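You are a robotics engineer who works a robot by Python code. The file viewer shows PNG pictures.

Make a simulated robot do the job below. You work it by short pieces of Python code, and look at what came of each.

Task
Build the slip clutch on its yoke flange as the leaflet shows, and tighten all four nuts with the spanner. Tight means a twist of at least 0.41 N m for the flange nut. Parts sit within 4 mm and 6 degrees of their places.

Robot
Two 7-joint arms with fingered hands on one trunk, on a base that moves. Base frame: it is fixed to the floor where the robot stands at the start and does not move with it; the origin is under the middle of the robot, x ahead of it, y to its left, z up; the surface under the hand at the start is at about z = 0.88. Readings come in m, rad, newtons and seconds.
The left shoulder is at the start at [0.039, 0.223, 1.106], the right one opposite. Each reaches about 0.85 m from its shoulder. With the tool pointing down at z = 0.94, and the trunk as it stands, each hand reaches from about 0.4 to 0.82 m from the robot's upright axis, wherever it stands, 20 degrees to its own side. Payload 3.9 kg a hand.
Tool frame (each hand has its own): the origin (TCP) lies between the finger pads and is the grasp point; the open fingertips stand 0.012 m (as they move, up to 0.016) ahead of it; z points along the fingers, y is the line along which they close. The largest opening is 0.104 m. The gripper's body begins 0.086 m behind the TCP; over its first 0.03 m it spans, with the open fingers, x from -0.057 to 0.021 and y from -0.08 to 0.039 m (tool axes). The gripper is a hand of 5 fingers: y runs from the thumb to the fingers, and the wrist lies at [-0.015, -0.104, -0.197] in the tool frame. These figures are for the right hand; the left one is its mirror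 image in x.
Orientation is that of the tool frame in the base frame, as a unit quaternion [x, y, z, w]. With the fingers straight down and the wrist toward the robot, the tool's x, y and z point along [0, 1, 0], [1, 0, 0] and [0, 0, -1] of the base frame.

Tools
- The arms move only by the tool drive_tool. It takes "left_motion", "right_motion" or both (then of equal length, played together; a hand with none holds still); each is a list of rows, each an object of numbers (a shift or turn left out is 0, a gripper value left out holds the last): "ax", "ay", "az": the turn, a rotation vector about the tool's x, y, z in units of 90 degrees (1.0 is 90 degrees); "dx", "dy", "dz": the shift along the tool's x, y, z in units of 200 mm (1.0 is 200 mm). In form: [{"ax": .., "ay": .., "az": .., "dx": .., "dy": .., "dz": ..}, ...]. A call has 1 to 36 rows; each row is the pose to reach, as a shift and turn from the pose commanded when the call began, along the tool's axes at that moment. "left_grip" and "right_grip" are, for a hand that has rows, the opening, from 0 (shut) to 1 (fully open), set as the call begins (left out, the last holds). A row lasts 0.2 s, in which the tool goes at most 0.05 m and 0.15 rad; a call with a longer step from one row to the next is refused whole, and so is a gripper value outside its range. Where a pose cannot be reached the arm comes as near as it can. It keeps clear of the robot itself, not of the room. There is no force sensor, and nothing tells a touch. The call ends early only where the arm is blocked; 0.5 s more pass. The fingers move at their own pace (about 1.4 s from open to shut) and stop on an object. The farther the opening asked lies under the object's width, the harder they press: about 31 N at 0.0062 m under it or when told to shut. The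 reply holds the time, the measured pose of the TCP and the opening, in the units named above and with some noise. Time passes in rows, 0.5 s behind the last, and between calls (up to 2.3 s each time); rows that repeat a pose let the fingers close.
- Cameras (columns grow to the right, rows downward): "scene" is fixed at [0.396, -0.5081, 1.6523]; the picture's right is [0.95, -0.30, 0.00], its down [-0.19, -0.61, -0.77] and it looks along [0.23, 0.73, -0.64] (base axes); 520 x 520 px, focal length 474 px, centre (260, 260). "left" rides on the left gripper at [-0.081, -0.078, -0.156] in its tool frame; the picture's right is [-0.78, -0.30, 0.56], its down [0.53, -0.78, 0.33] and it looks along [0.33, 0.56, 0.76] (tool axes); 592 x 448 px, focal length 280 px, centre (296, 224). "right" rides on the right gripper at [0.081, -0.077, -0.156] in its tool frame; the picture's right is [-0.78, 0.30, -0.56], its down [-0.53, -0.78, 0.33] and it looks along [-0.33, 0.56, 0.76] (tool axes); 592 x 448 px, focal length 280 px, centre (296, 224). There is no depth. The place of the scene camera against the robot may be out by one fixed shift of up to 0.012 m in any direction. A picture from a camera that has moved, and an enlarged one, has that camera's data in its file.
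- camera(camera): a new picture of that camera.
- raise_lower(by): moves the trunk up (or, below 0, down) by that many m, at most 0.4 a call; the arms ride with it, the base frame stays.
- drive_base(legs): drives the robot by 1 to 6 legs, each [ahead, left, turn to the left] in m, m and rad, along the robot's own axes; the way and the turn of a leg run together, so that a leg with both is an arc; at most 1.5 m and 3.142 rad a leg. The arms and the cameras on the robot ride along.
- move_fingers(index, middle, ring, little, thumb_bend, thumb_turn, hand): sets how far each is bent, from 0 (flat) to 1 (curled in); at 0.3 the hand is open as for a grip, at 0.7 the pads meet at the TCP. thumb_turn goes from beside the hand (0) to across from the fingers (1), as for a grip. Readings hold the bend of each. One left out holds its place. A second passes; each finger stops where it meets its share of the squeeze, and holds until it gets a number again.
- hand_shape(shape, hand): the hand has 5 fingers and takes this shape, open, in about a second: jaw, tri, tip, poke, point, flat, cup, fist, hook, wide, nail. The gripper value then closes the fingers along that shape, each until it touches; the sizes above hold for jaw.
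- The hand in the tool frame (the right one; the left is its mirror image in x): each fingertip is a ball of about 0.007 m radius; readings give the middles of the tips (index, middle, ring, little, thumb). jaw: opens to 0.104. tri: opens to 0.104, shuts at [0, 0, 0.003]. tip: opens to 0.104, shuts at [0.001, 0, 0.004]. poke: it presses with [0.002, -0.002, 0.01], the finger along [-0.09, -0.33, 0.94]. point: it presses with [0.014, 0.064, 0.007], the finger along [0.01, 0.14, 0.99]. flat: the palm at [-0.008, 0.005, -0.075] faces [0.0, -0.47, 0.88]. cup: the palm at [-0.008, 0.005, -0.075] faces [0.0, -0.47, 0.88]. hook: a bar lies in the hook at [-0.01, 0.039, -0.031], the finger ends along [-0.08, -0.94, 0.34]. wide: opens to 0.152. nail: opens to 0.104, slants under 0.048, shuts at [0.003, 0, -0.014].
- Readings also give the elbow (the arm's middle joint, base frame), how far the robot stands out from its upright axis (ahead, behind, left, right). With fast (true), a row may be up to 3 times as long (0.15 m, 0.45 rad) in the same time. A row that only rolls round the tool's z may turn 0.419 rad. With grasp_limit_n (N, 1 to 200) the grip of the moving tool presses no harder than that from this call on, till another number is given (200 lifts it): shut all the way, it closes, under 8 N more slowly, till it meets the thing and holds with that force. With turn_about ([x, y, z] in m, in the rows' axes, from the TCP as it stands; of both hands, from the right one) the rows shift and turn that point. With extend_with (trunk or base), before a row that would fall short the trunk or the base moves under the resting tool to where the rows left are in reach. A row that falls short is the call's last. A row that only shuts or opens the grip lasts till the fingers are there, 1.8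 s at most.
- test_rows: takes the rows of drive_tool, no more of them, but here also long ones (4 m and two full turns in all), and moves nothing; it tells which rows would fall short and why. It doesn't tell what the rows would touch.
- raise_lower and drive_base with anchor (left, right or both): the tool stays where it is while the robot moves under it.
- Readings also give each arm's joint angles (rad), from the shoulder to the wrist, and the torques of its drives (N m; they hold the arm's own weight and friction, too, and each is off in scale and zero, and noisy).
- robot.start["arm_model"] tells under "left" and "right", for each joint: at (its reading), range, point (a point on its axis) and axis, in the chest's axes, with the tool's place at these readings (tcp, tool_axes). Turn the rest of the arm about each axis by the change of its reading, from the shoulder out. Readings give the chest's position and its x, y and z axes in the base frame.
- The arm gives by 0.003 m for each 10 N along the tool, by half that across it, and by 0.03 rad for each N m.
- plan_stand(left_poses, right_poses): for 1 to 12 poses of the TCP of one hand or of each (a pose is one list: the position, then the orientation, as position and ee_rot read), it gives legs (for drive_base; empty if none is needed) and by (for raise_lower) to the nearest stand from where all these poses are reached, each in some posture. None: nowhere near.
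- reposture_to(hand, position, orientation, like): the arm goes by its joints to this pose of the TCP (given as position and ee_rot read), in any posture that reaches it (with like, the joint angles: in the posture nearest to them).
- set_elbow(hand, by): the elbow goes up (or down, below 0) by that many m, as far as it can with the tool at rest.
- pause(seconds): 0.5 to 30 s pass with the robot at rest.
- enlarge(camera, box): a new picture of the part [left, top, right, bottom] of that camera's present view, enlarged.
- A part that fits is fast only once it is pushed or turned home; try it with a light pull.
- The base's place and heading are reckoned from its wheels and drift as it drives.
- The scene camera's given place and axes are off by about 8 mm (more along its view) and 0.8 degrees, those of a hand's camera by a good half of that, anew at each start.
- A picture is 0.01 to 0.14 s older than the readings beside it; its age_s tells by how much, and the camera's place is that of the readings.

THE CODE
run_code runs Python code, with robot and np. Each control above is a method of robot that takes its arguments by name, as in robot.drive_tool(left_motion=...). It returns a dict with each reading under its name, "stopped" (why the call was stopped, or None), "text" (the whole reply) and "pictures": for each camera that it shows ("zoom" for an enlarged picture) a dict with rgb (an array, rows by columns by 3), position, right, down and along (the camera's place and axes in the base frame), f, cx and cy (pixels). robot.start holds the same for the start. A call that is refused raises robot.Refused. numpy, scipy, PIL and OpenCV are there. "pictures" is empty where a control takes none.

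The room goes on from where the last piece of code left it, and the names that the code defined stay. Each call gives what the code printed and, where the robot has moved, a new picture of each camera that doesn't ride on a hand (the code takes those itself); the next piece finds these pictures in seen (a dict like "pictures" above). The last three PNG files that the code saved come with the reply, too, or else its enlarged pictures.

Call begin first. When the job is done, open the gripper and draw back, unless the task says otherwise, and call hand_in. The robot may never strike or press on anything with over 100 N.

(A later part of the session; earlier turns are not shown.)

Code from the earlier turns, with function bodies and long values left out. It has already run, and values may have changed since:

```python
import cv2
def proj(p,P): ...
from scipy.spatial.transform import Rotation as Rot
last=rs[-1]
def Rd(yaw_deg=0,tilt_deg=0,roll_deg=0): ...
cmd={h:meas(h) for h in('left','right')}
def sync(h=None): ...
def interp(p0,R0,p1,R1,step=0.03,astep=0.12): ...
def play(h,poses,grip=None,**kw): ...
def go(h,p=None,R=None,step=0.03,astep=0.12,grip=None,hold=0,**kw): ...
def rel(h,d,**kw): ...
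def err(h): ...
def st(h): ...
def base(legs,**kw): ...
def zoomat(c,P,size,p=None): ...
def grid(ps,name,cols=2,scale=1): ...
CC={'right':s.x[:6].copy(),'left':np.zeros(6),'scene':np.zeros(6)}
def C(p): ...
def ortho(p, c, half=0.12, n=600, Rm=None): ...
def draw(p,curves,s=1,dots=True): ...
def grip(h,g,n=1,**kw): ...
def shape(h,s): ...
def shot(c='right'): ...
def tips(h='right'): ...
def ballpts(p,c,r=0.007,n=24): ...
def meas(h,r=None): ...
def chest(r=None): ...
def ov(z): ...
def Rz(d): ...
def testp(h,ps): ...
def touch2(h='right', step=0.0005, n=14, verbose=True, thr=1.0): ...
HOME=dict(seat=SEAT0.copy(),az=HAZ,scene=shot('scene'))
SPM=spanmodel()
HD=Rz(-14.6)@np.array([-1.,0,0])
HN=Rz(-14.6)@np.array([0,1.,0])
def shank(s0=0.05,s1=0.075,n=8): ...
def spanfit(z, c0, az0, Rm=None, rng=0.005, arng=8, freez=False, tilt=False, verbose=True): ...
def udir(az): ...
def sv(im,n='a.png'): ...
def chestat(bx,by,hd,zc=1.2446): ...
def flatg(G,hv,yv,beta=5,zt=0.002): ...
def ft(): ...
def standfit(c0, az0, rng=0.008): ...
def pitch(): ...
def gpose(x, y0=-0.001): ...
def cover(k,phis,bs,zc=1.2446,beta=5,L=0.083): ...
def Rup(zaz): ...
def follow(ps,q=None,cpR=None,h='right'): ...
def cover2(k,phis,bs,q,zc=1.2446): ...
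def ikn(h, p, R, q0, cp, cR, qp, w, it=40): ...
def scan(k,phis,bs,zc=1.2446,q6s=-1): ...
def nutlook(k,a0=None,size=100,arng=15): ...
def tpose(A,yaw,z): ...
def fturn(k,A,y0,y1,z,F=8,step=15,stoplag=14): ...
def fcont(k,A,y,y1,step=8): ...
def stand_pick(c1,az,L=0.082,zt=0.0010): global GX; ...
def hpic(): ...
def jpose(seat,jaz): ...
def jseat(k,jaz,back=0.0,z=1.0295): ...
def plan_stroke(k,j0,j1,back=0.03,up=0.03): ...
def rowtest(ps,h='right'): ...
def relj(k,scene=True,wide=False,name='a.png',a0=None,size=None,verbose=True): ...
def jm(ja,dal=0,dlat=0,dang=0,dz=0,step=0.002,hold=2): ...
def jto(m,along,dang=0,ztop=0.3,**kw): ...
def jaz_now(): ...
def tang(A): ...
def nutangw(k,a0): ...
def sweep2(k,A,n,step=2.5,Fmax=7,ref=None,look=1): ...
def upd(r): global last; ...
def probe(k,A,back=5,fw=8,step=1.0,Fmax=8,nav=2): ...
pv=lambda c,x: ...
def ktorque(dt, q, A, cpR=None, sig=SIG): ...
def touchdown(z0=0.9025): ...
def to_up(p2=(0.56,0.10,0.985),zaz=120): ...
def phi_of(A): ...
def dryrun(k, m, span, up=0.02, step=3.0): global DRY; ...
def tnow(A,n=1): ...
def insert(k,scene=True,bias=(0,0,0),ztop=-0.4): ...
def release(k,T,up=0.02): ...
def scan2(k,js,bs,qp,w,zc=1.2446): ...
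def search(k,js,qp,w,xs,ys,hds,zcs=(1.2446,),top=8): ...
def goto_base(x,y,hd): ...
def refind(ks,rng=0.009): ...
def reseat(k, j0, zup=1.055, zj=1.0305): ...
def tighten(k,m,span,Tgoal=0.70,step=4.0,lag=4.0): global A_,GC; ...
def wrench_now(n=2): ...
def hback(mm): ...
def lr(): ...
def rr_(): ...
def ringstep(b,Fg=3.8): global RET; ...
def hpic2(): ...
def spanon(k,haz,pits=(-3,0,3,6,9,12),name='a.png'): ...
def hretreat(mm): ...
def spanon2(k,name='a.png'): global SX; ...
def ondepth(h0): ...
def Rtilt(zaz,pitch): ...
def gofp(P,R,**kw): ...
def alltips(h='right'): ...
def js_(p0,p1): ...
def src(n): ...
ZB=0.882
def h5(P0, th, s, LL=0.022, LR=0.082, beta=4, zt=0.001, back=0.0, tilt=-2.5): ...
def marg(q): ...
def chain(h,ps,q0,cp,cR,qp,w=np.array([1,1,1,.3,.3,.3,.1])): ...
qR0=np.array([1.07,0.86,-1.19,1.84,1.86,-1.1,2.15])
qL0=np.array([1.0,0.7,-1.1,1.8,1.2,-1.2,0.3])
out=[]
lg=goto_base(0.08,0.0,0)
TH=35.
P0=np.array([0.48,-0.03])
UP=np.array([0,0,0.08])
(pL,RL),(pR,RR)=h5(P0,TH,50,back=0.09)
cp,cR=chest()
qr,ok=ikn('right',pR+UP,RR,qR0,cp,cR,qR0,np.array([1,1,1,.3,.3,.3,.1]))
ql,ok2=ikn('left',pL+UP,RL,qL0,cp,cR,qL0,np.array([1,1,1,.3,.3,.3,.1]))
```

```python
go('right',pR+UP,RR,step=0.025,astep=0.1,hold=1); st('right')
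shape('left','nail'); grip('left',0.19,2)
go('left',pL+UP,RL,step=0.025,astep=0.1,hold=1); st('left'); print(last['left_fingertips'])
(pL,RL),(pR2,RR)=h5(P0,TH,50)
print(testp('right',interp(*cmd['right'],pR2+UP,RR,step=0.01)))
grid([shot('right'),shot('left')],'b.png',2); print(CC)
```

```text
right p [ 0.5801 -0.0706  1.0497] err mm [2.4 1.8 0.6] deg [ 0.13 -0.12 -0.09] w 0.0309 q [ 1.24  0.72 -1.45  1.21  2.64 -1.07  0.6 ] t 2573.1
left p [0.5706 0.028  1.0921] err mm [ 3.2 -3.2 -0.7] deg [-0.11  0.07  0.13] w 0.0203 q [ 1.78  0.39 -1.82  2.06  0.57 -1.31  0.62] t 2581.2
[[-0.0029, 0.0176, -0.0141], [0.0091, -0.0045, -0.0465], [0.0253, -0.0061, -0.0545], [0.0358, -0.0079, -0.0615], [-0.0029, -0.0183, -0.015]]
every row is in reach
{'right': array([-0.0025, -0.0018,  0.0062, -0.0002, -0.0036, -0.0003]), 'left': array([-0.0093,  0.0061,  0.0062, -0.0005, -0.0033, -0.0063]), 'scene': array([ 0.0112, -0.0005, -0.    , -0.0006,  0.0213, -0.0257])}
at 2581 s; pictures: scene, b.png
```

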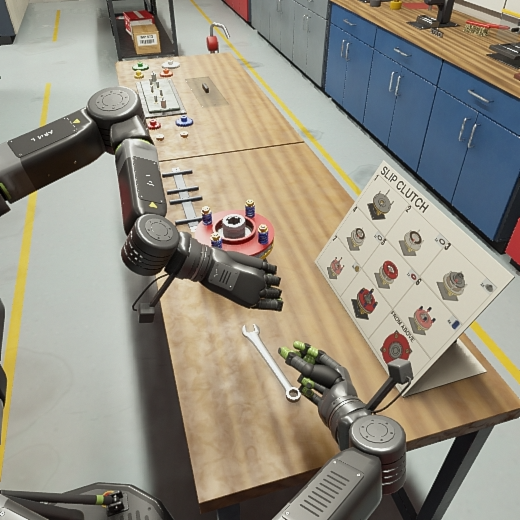

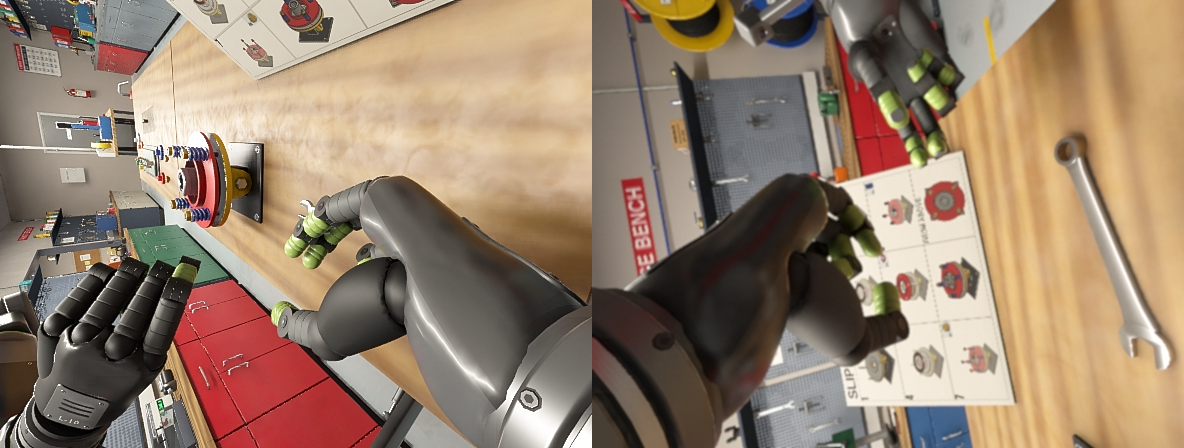

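```python
go('right',pR2+UP,RR,step=0.01,hold=1); st('right'); st('left')
zs=zoomat('scene',pR2+UP,150); grid([shot('right'),shot('left')],'b.png',2); sv(zs['rgb'],'a.png')
go('right',pR+UP,RR,step=0.02,hold=1)
```

```text
right p [0.531  0.0027 1.0538] err mm [ 1.5 -0.7 -0.1] deg [ 0.14 -0.01  0.01] w 0.0309 q [ 1.15  0.7  -1.35  1.51  2.43 -0.84  0.82] t 2584.2
left p [0.5709 0.0286 1.0929] err mm [ 3.5 -2.6  0.1] deg [-0.06  0.24 -0.09] w 0.0203 q [ 1.79  0.39 -1.82  2.06  0.58 -1.31  0.62] t 2584.2
at 2586 s; pictures: scene, b.png, a.png
```

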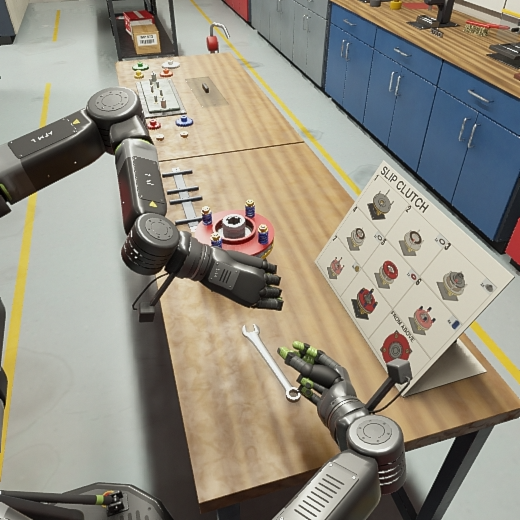

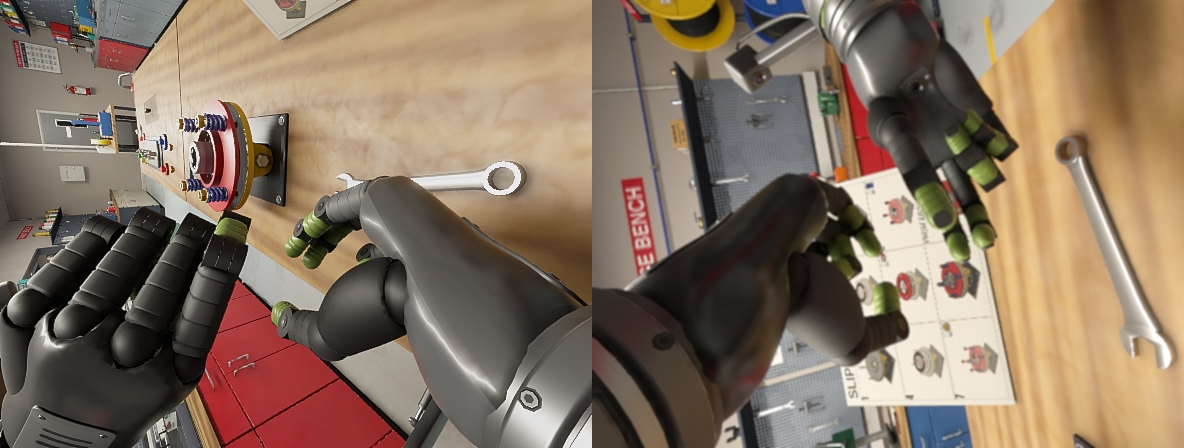

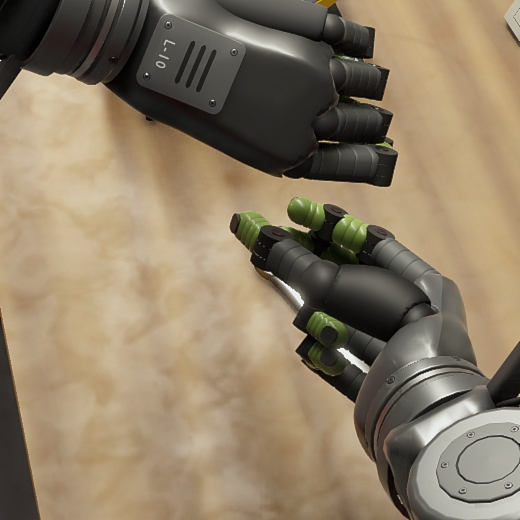

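```python
go('right',[0.58,-0.16,1.06],step=0.02,hold=0)
grip('left',0.40,1)
go('left',[0.570,0.10,0.95],Rd(14,-2.5),step=0.02,astep=0.1,hold=2); st('left'); print(last['left_fingertips'],last['left_width'])
z=zoomat('left',[0.575,0.085,0.885],170); c,a,_=spanfit(z,[0.568,0.115,0.8875],118.6,rng=0.014)
o=ortho(z,[0.575,0.085,0.8875],0.07,700); sv(np.hstack([cv2.resize(ov(z),(925,700)),o]))
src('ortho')
```

```text
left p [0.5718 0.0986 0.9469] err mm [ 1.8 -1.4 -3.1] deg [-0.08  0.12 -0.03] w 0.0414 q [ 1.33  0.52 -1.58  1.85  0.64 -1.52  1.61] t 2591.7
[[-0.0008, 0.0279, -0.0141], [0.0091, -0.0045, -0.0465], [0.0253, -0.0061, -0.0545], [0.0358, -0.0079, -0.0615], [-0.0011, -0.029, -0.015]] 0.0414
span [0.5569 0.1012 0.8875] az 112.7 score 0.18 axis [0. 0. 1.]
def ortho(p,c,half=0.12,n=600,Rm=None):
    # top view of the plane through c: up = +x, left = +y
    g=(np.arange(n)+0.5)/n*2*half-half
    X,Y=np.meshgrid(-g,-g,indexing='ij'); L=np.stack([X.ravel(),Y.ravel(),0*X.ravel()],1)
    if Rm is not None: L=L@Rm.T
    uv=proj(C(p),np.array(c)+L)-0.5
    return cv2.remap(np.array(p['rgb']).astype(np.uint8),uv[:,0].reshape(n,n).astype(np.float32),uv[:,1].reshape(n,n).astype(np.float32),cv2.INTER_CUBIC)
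at 2592 s; pictures: scene, a.png
```

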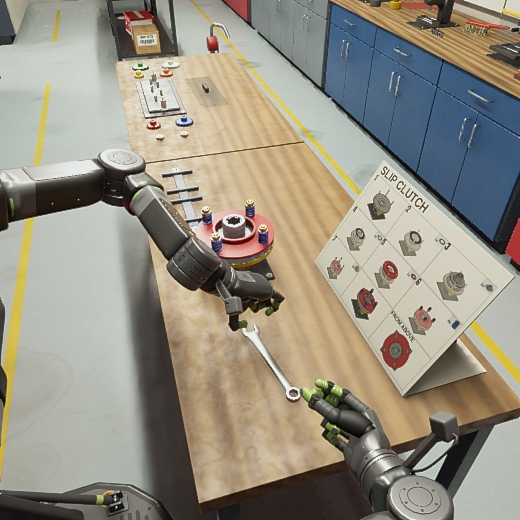

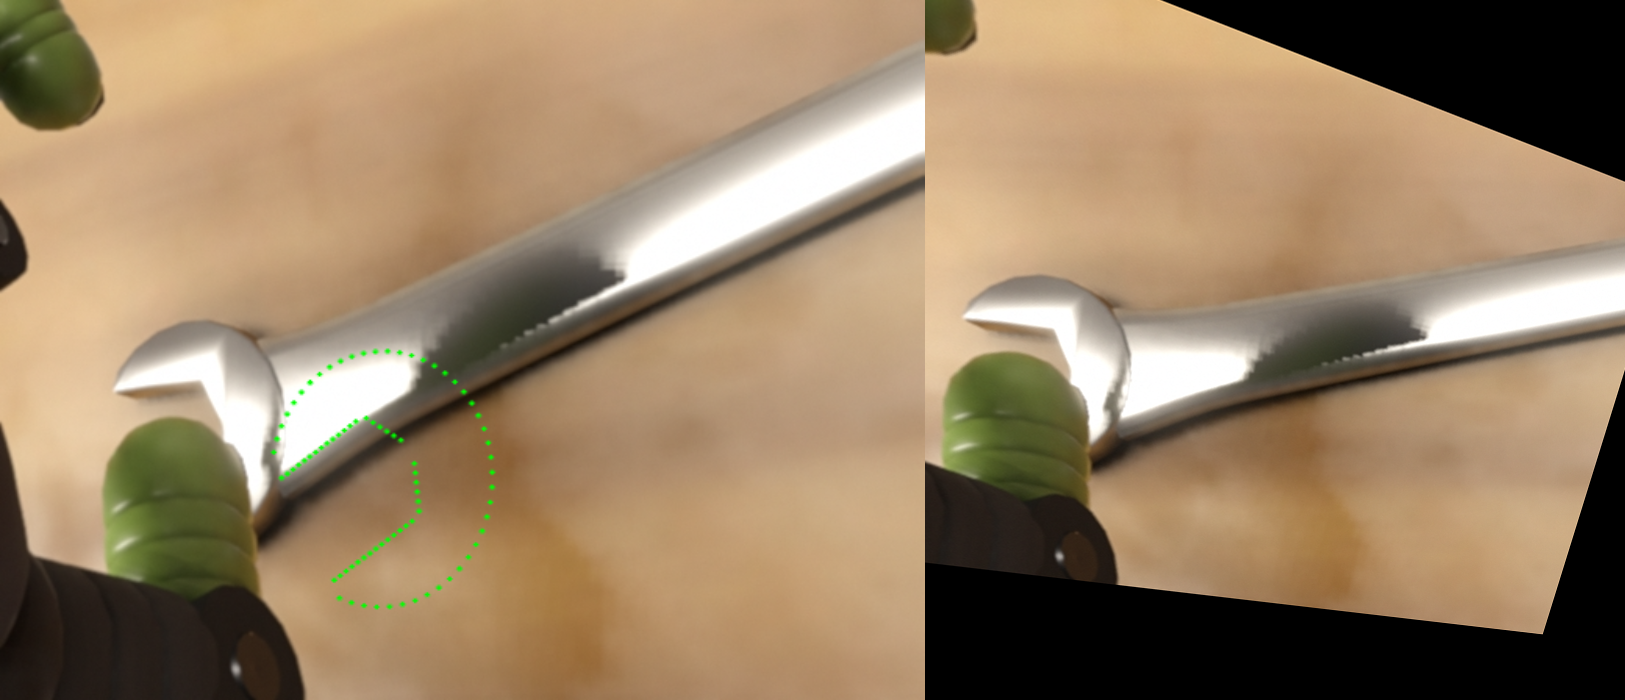

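```python
go('left',[0.545,0.13,0.97],Rd(14,-2.5),step=0.02,hold=2)
v=shot('left'); z=zoomat('left',[0.575,0.085,0.885],150)
zs=zoomat('scene',[0.59,0.03,0.885],110)
o=ortho(z,[0.575,0.085,0.8875],0.07,700); o2=ortho(v,[0.59,0.03,0.886],0.13,700)
sv(np.hstack([o,o2]),'a.png'); grid([z,zs],'b.png',2)
```

```text
at 2593 s; pictures: scene, a.png, b.png
```

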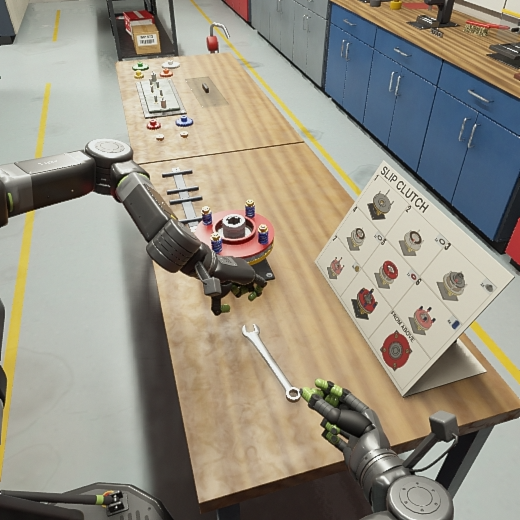

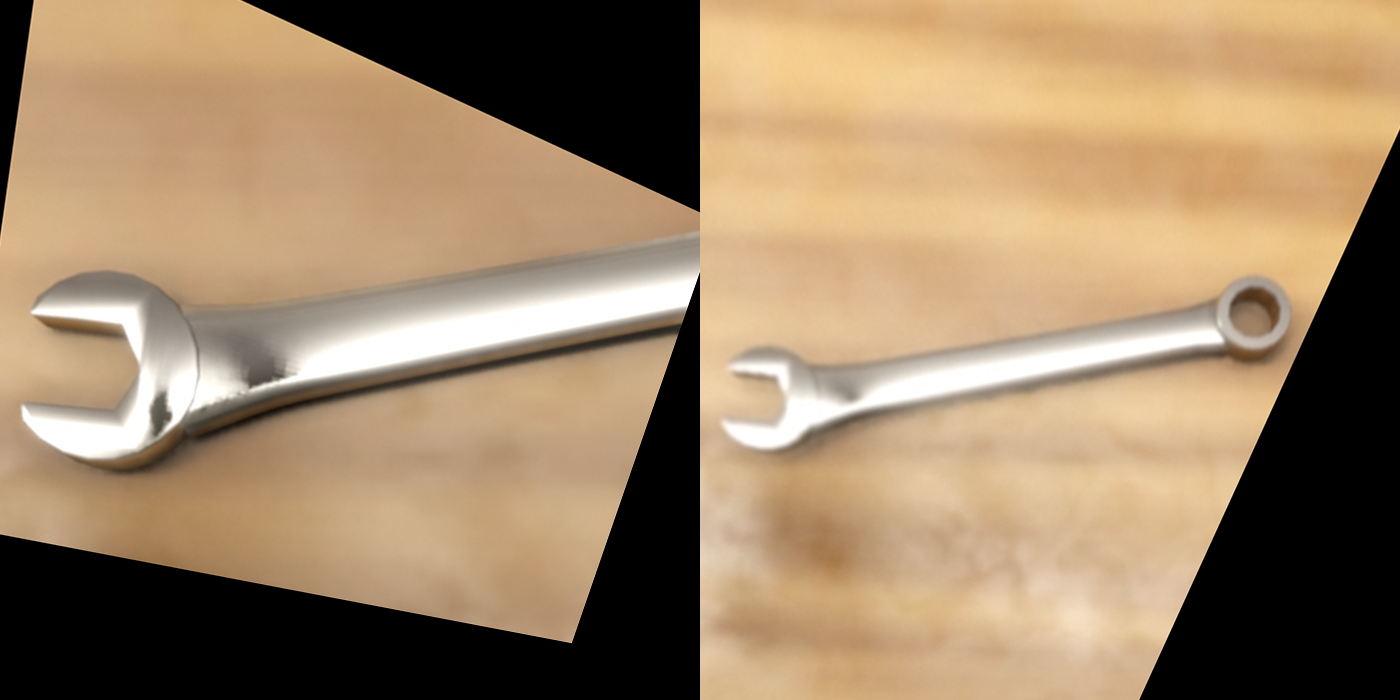

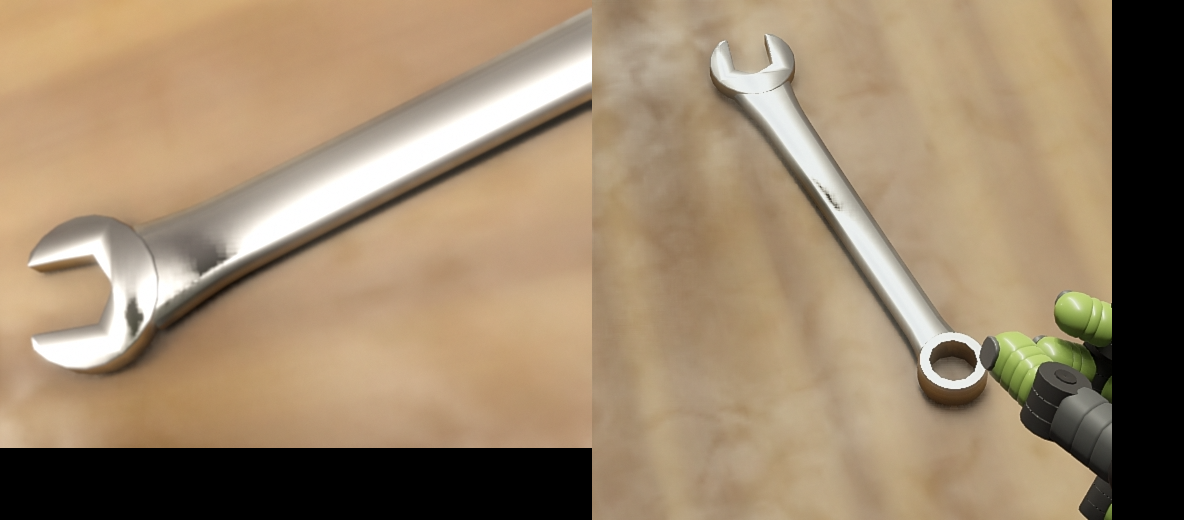

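```python
print(HD,HN); HD0=HD.copy(); HN0=HN.copy()
HD[1]*=-1; HN[:]=[-HD[1],HD[0],0]; print(HD,HN)
c,a,_=spanfit(z,[0.5715,0.1325,0.8885],87,rng=0.006); im1=ov(z)
go('left',[0.576,0.105,0.915],Rd(12,-2.5),step=0.015,hold=2); st('left')
z2=zoomat('left',[0.575,0.11,0.895],150); T=tips('left')
hp=c+0.03*(Rz(a)@HD)+[0,0,-0.003]
sh=shank(0.045,0.09,10)[0]@Rz(a).T+c
im2=draw(z2,[SPM[0]@Rz(a).T+c,sh,ballpts(z2,T[0]),ballpts(z2,T[4]),hp[None]])
sv(np.hstack([im1,im2]))
im=np.array(HOME['scene']['rgb']).astype(np.uint8); u,v=proj(C(HOME['scene']),[0.466,-0.04,0.885])[0]; sv(cv2.resize(im[int(v)-60:int(v)+60,int(u)-60:int(u)+60],None,fx=5,fy=5,interpolation=cv2.INTER_CUBIC),'b.png')
```

```text
[-0.9677  0.2521  0.    ] [0.2521 0.9677 0.    ]
[-0.9677 -0.2521  0.    ] [ 0.2521 -0.9677  0.    ]
span [0.5716 0.1361 0.8885] az 85.1 score 0.62 axis [0. 0. 1.]
left p [0.5776 0.1064 0.9155] err mm [1.6 1.4 0.5] deg [0.02 0.38 0.18] w 0.0414 q [ 1.28  0.53 -1.61  1.81  0.58 -1.43  1.58] t 2594.3
at 2594 s; pictures: scene, a.png, b.png
```

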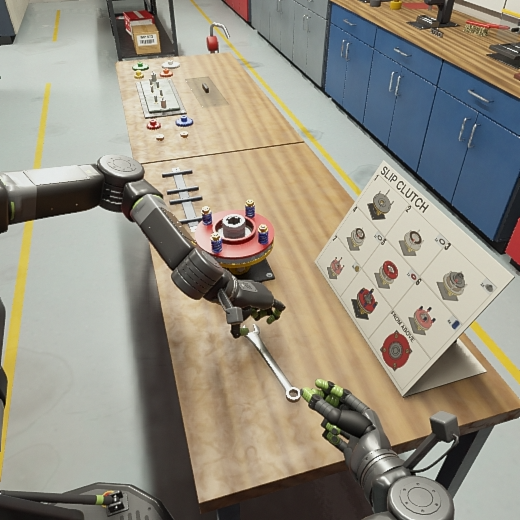

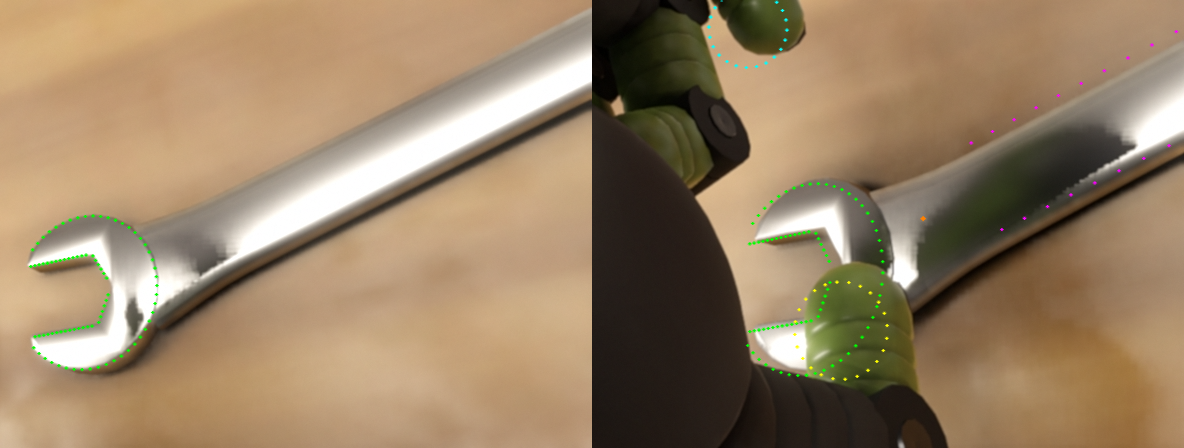

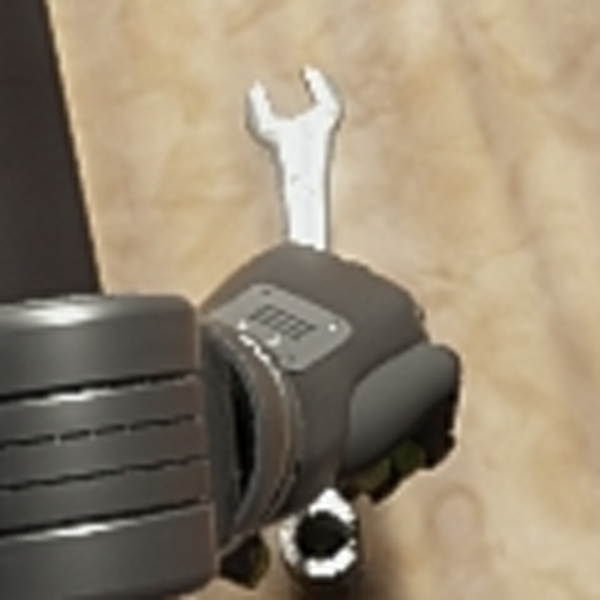

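```python
c,a,_=spanfit(z,[0.5725,0.136,0.8865],85,rng=0.004); th=a+14.6; G=c-0.031*udir(th); print(G,th)
grip('left',0.34,2); RLn=Rd(th-90,-1.5)
T=np.array(last['left_fingertips']); mid=(T[0]+T[4])/2; e=err('left')[0]/1000*0.8
tp=G-RLn@mid-e; print(tp,T[[0,4]])
go('left',np.r_[tp[:2],0.89],RLn,step=0.01,hold=1); go('left',np.r_[tp[:2],0.880],RLn,step=0.005,hold=2); st('left')
ok=touch2('left',n=18,step=0.0006,thr=1.8); st('left'); print(ok,np.array(last['left_fingertips'])[[0,4]].tolist())
z3=zoomat('left',G,150); sv(z3['rgb'])
```

```text
span [0.5723 0.1369 0.8865] az 85.2 score 0.62 axis [0. 0. 1.]
[0.5776 0.1064 0.8865] 99.81662633299001
[0.5766 0.1072 0.8715] [[-0.002   0.024  -0.0135]
 [-0.0024 -0.0247 -0.0151]]
left p [0.5775 0.1056 0.8804] err mm [ 0.9 -1.6  0.4] deg [-0.24  0.26  0.25] w 0.0346 q [ 1.24  0.53 -1.65  1.76  0.55 -1.33  1.57] t 2597.6
0.8794 0.8789 [16.28  1.42  5.96  1.13 -0.85  0.01  0.11] -0.2
0.8788 0.8789 [16.66  0.97  5.85  1.25 -0.84 -0.03  0.1 ] -0.1
0.8782 0.8792 [16.13  0.6   6.13  0.98 -0.85 -0.03  0.14] -0.2
0.8776 0.8753 [16.41  0.33  6.06  1.19 -0.86 -0.11  0.12] -0.2
0.877 0.8766 [15.99  1.38  5.78  1.13 -0.86  0.03  0.04] 0.2
0.8764 0.8756 [16.12  0.47  5.87  0.85 -0.87 -0.04  0.1 ] 0.0
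0.8758 0.8756 [16.21  0.45  6.18  0.91 -0.88 -0.06  0.11] -0.3
0.8752 0.8759 [16.2   0.4   6.07  0.86 -0.87 -0.11  0.09] -0.1
0.8746 0.8758 [16.51  0.98  5.84  1.21 -0.86 -0.01  0.1 ] -0.1
0.874 0.8748 [16.27  0.49  5.79  0.98 -0.92 -0.02  0.12] -0.3
0.8734 0.8722 [15.66  1.45  5.43  1.47 -0.65 -0.11  0.12] 1.5
0.8728 0.8719 [14.96  1.5   5.07  0.94 -0.7  -0.08  0.01] 2.1
left p [0.5795 0.1045 0.8719] err mm [ 2.9 -2.7 -0.9] deg [-0.24  0.26  0.25] w 0.0353 q [ 1.23  0.52 -1.65  1.74  0.54 -1.32  1.57] t 2603.8
True [[-0.002, 0.024, -0.0135], [-0.0019, -0.0263, -0.0154]]
at 2604 s; pictures: scene, a.png
```

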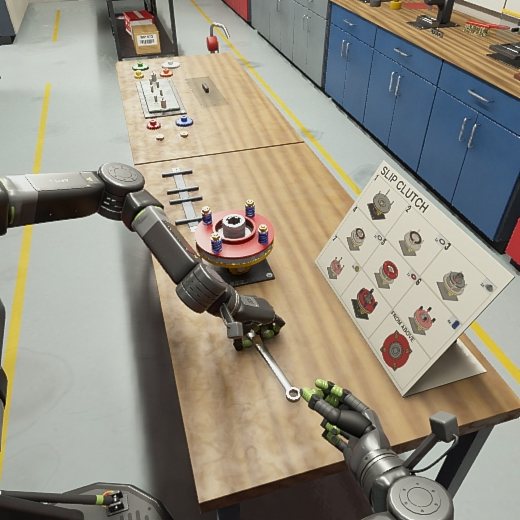

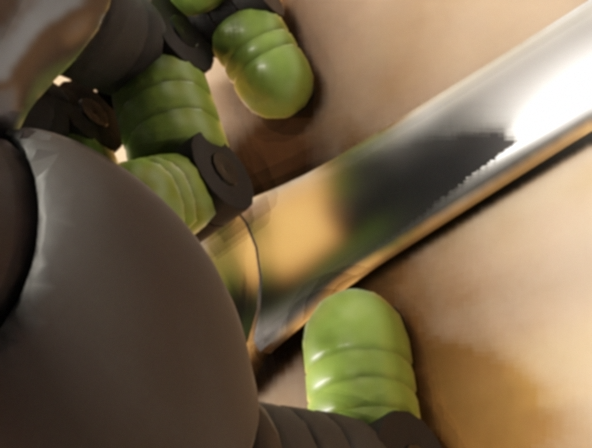

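```python
def lt(): T=np.array(last['left_fingertips'])*1000; print('L tips',T[0].round(1),T[4].round(1),'w',last['left_width'])
rel('left',[0,0,-0.0006],hold=1); lt()
grip('left',0.0,1,grasp_limit_n=5); grip('left',0.0,2); lt(); ims=[zoomat('left',G,150)['rgb']]
rel('left',[0,0,0.010],step=0.002,hold=2); lt(); st('left'); ims.append(zoomat('left',G,150)['rgb'])
zs=zoomat('scene',[0.59,0.03,0.885],110); grid(ims+[zs],'a.png',3)
```

```text
L tips [ -2.2  25.  -14.1] [ -1.9 -26.3 -15.4] w 0.036
L tips [ -3.6  14.1 -14.3] [ -2.9 -17.5 -15. ] w 0.0149
L tips [ -2.1  14.  -12.7] [ -3.4 -16.  -15. ] w 0.0143
left p [0.5794 0.1062 0.881 ] err mm [ 2.8 -1.  -1.2] deg [-0.07  0.27  0.16] w 0.0143 q [ 1.24  0.53 -1.64  1.75  0.55 -1.33  1.56] t 2607.6
at 2608 s; pictures: scene, a.png
```

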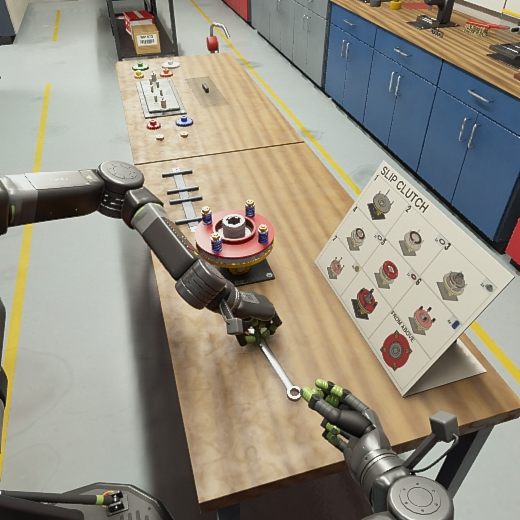

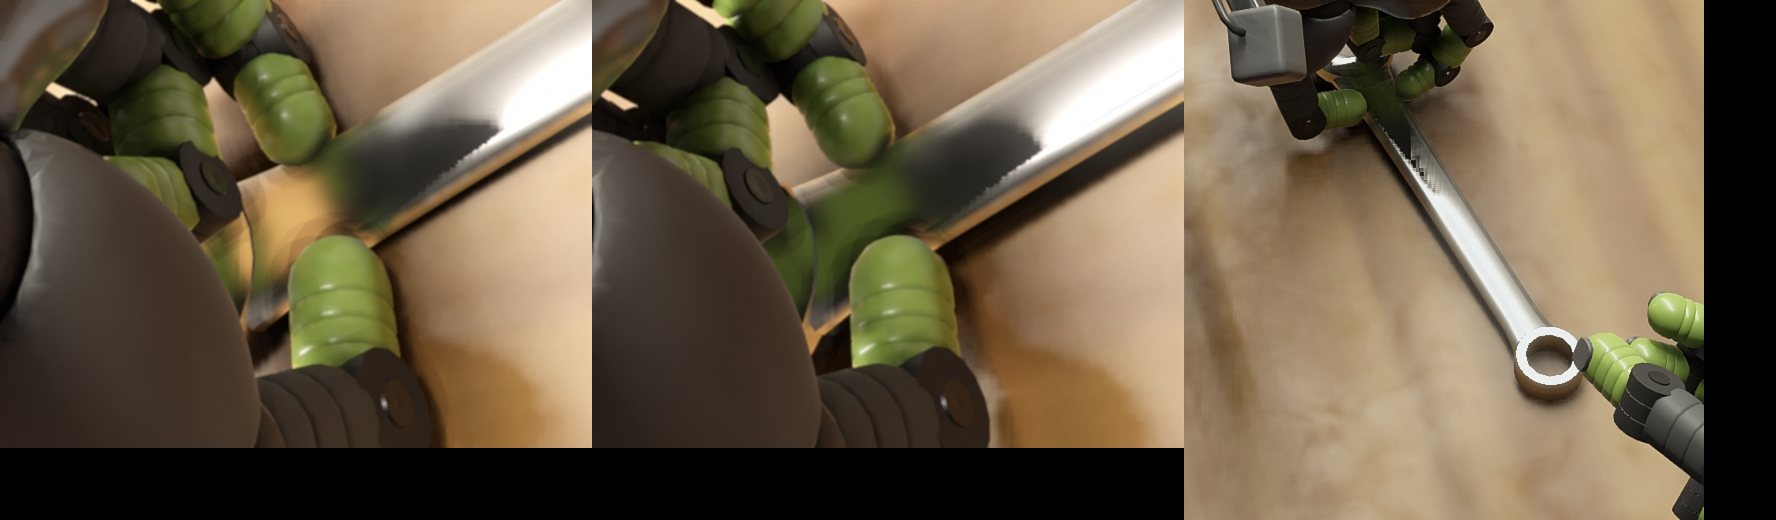

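```python
pL0,RL0=cmd['left']; TH0=th; LP=0.155; ring0=G[:2]-LP*udir(th)[:2]; print(ring0)
def lpose(ring,t):
    D=Rz(t-TH0); return np.r_[ring,0]+D@(pL0-np.r_[ring0,0]),D@RL0
path=[]; ring=ring0.copy(); t=TH0
for i in range(5): ring=ring+0.01*udir(t)[:2]; path.append(lpose(ring,t))
for i in range(14): t+=(50-TH0)/14; path.append(lpose(ring,t))
n1=len(path)
for i in range(14): t-=15/14; ring=ring-0.12/14*udir(t)[:2]; path.append(lpose(ring,t))
print(ring,t,path[n1-1][0],path[-1][0]); print(testp('left',path))
play('left',path[:n1]+[path[n1-1]]); lt(); st('left')
ims=[zoomat('left',meas('left')[0]+[0,0,0.012],150)['rgb']]; grid(ims+[zoomat('scene',[0.64,0.04,0.885],130)],'a.png',2)
```

```text
[ 0.604  -0.0463]
[ 0.5065 -0.0771] 35.00000000000003 [0.6952 0.1229 0.8822] [0.6338 0.013  0.8822]
every row is in reach
L tips [ -2.3  12.  -14.6] [ -2.2 -16.6 -15.4] w 0.0147
left p [0.6984 0.121  0.8799] err mm [ 3.2 -1.9 -2.3] deg [-0.03  0.31  0.16] w 0.0147 q [ 1.32  0.45 -1.65  1.06  1.56 -0.63 -0.14] t 2611.8
at 2612 s; pictures: scene, a.png
```

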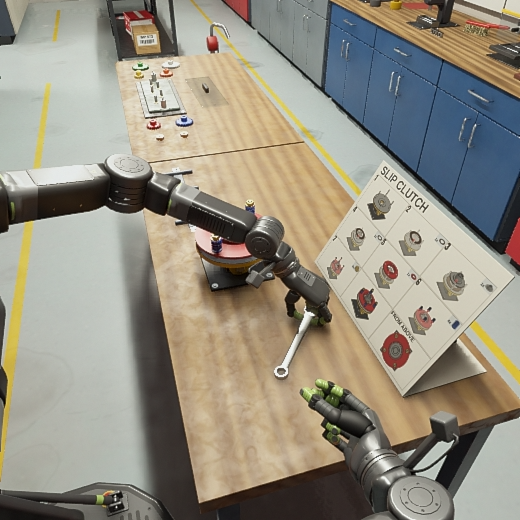

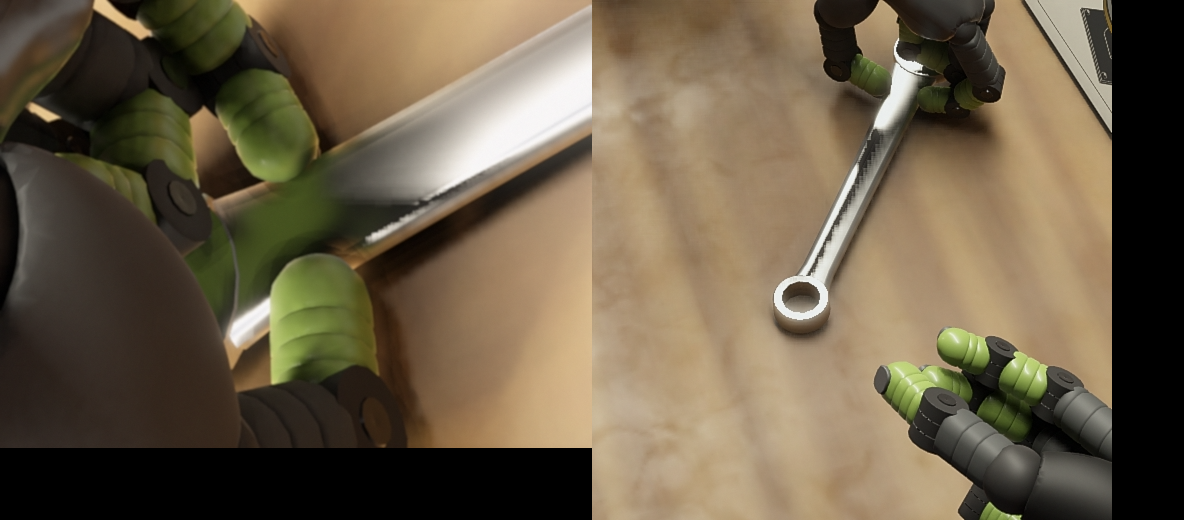

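```python
play('left',path[n1:]+[path[-1]]); lt(); st('left'); print(last['left_elbow'])
ims=[zoomat('left',meas('left')[0]+[0,0,0.012],150)['rgb']]; v=shot('left'); grid(ims+[v],'a.png',2)
o=ortho(v,[0.57,-0.03,0.888],0.13,650); sv(o,'b.png')
```

```text
L tips [ -2.3  12.  -14.6] [ -2.6 -16.9 -15. ] w 0.0147
left p [0.637  0.011  0.8821] err mm [ 3.2 -2.  -0.1] deg [-0.23  0.52 -0.09] w 0.0147 q [ 1.35  0.35 -1.71  1.22  1.53 -0.63 -0.13] t 2615.2
[0.3894, 0.3224, 1.1615]
at 2615 s; pictures: scene, a.png, b.png
```

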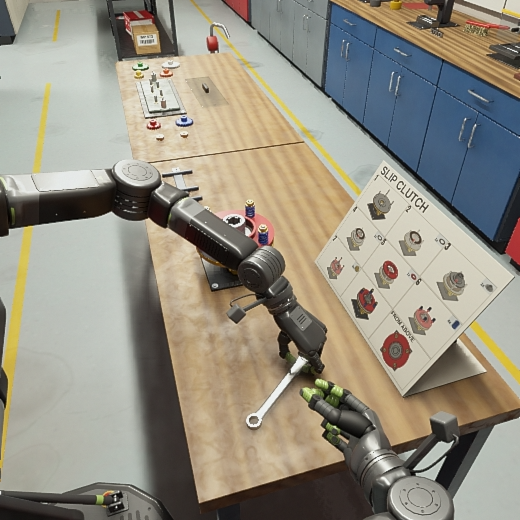

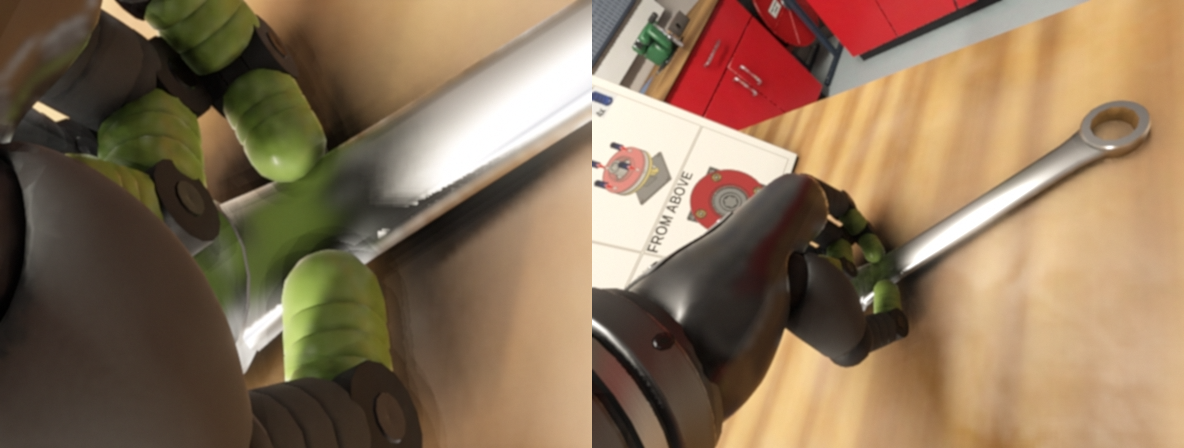

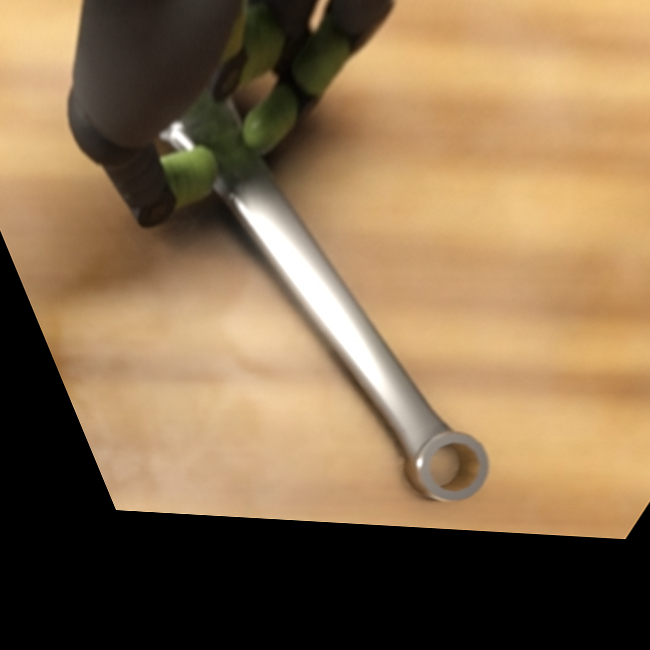

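```python
TH=36.; P0=np.array([0.512,-0.079])
_,(pR,RR)=h5(P0,TH,50,LR=0.085,back=0.085); print(pR)
go('right',pR,RR,step=0.015,hold=1); st('right')
pLs,RLs=cmd['left']; piv=np.r_[P0,ZB]-0.0135*udir(TH)-np.r_[err('left')[0][:2]/1000,0]; ax=udir(TH-90)
def ltilt(s): D=Rot.from_rotvec(ax*np.radians(s)).as_matrix(); return piv+D@(pLs-piv),D@RLs
ps=[ltilt(s) for s in np.arange(2,46.1,2)]; print(testp('left',ps),ps[-1][0])
play('left',ps[:12]+[ps[11]]); lt(); st('left'); ims=[zoomat('left',meas('left')[0]-0.012*meas('left')[1][:,2],150)['rgb']]
grid(ims+[shot('left'),shot('right')],'a.png',3)
```

```text
[ 0.6061 -0.1167  0.967 ]
right p [ 0.6081 -0.1152  0.9659] err mm [ 2.   1.5 -1.1] deg [-0.01  0.34  0.1 ] w 0.0309 q [ 1.06  0.53 -1.18  0.73  2.45 -1.38  0.42] t 2617.2
every row is in reach [ 0.5922 -0.0172  1.003 ]
L tips [ -2.3  12.  -14.6] [ -1.8 -16.5 -14.6] w 0.0147
left p [0.6243 0.0036 0.9504] err mm [ 2.3 -0.9 -0.1] deg [0.13 0.02 0.1 ] w 0.0147 q [ 1.53  0.35 -1.81  1.6   0.82 -0.83  0.49] t 2620.0
at 2620 s; pictures: scene, a.png
```

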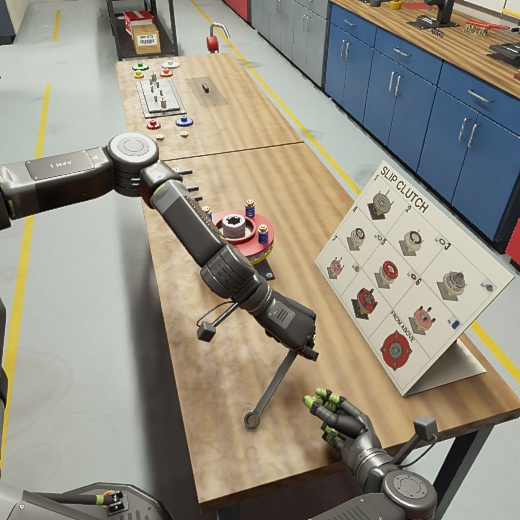

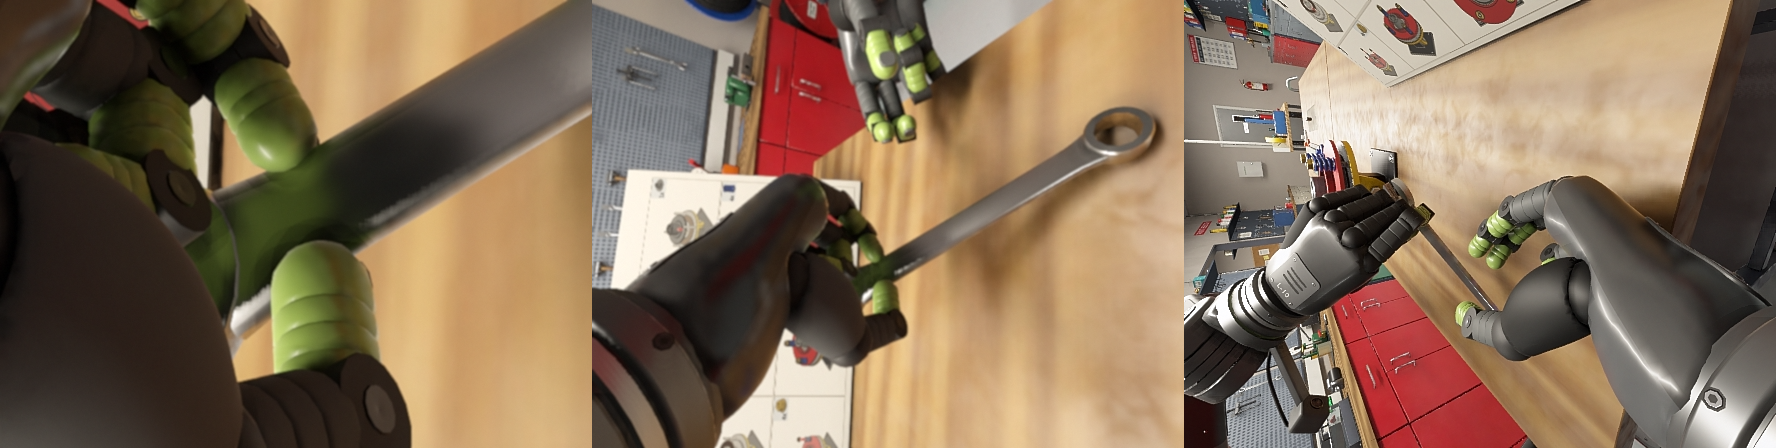

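```python
play('left',ps[12:]+[ps[-1]]); lt(); st('left')
pl,Rl=meas('left'); T=tips('left'); pin=(T[0]+T[4])/2+0.004*Rl[:,2]; ringc=np.r_[P0,ZB]-0.0135*udir(TH); 
hv=pin-ringc; print(pin,np.degrees(np.arcsin(hv[2]/np.linalg.norm(hv))),np.degrees(np.arctan2(hv[1],hv[0])),np.linalg.norm(hv))
mid=(pin+ringc)/2
zl=zoomat('left',mid,300); zr=zoomat('right',mid,220); zs=zoomat('scene',mid,130)
line=np.linspace(ringc,pin,12)
grid([draw(z,[line]) for z in (zl,zr,zs)],'a.png',3)
```

```text
L tips [ -2.3  12.  -14.6] [ -1.8 -16.5 -14.6] w 0.0147
left p [ 0.5952 -0.0187  1.0035] err mm [ 3.  -1.5  0.5] deg [-0.27  0.18  0.06] w 0.0147 q [ 1.6   0.23 -1.87  1.82  0.48 -1.23  0.66] t 2622.8
[ 0.5865 -0.0219  1.0094] 49.88953344025868 37.30526707985031 0.16660415858212843
at 2623 s; pictures: scene, a.png
```

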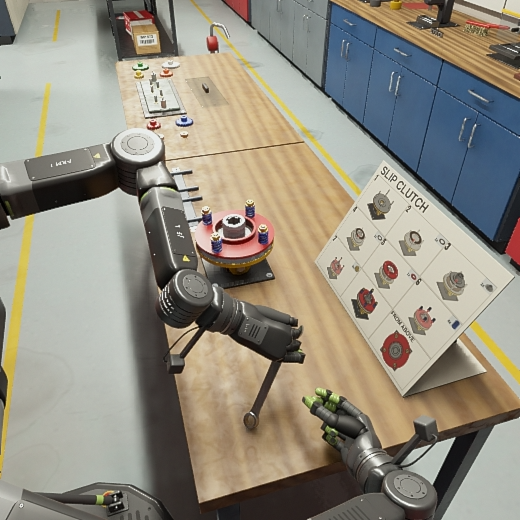

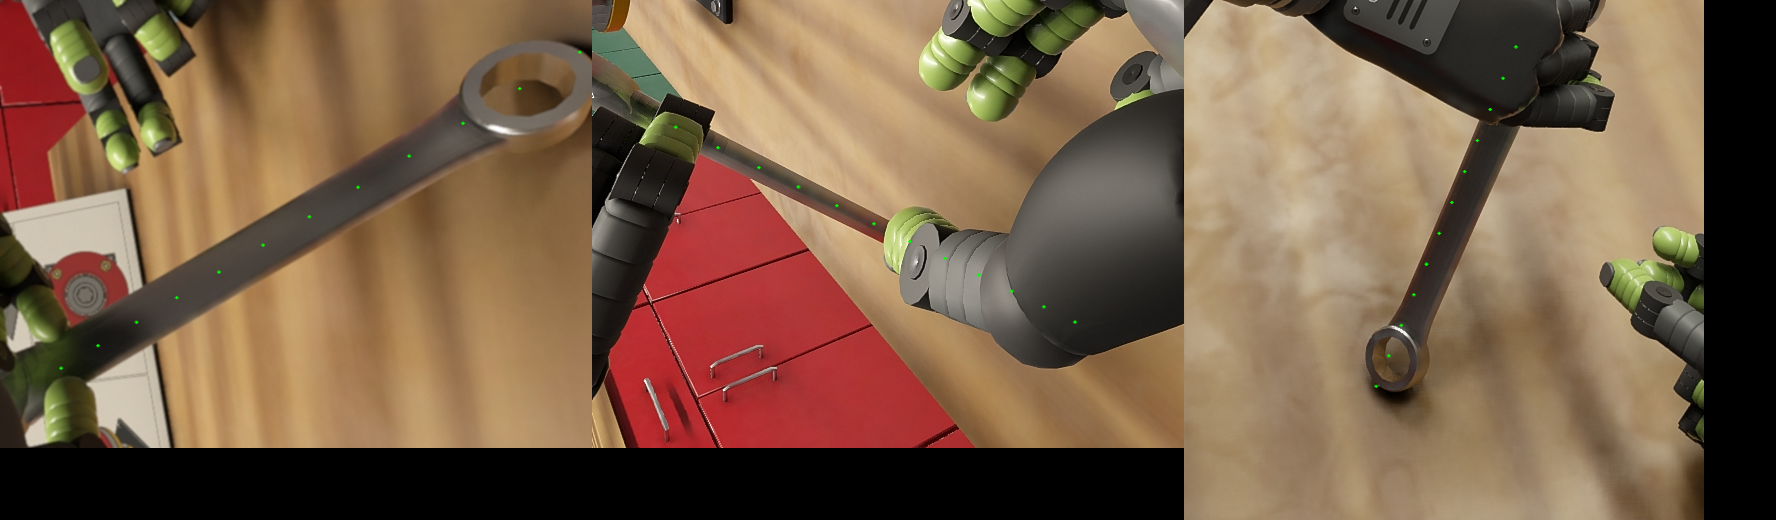

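```python
hv=hv/np.linalg.norm(hv); lat_=np.cross([0,0,1.],hv); lat_/=np.linalg.norm(lat_); nn=np.cross(hv,lat_); print(nn)
e1=ringc+0.0035*nn; hv=(pin-e1)/np.linalg.norm(pin-e1); nn=np.cross(hv,lat_)
Gm=pin-0.054*hv; pG,RG=flatg(Gm,hv,-nn,beta=3,zt=0.001); print(pG)
line=np.linspace(e1,pin,12)
go('right',pG-0.03*RG[:,2],RG,step=0.01,hold=2); st('right')
e=err('right')[0]/1000
go('right',pG-0.8*e,RG,step=0.005,hold=3); st('right'); ft()
T=tips('right'); print('tips rel centre line (along, lat, normal) mm',((T[[0,1,4]]-Gm)@np.column_stack([hv,lat_,nn])*1000).round(1))
zl=zoomat('left',Gm,200); zr=zoomat('right',Gm,160); zs=zoomat('scene',Gm,90)
grid([draw(z,[line,T[[0,1,4]]]) for z in (zl,zr,zs)],'a.png',3)
```

```text
[-0.6083 -0.4635  0.6443]
[ 0.5587 -0.0443  0.9688]
right p [ 0.578  -0.067   0.9669] err mm [ 2.   1.8 -0.7] deg [ 0.16  0.1  -0.19] w 0.0309 q [ 1.03  0.58 -1.23  1.    2.43 -1.21  0.52] t 2624.5
right p [ 0.5592 -0.0443  0.9694] err mm [ 2.1  1.4 -0. ] deg [ 0.16  0.1  -0.19] w 0.0309 q [ 1.    0.6  -1.23  1.14  2.4  -1.11  0.58] t 2626.4
tips [ 7.8 22.9  4.5] [-8.  21.4  3.5] [ -0.4 -23.2   2.7] w 0.0309 [0.58, 0.58, 0.95, 0.96, 0.58, 1.0]
tips rel centre line (along, lat, normal) mm [[  8.7   2.7 -22.8]
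 [ -7.1   2.6 -21.3]
 [  0.4   1.4  23.3]]
at 2626 s; pictures: scene, a.png
```

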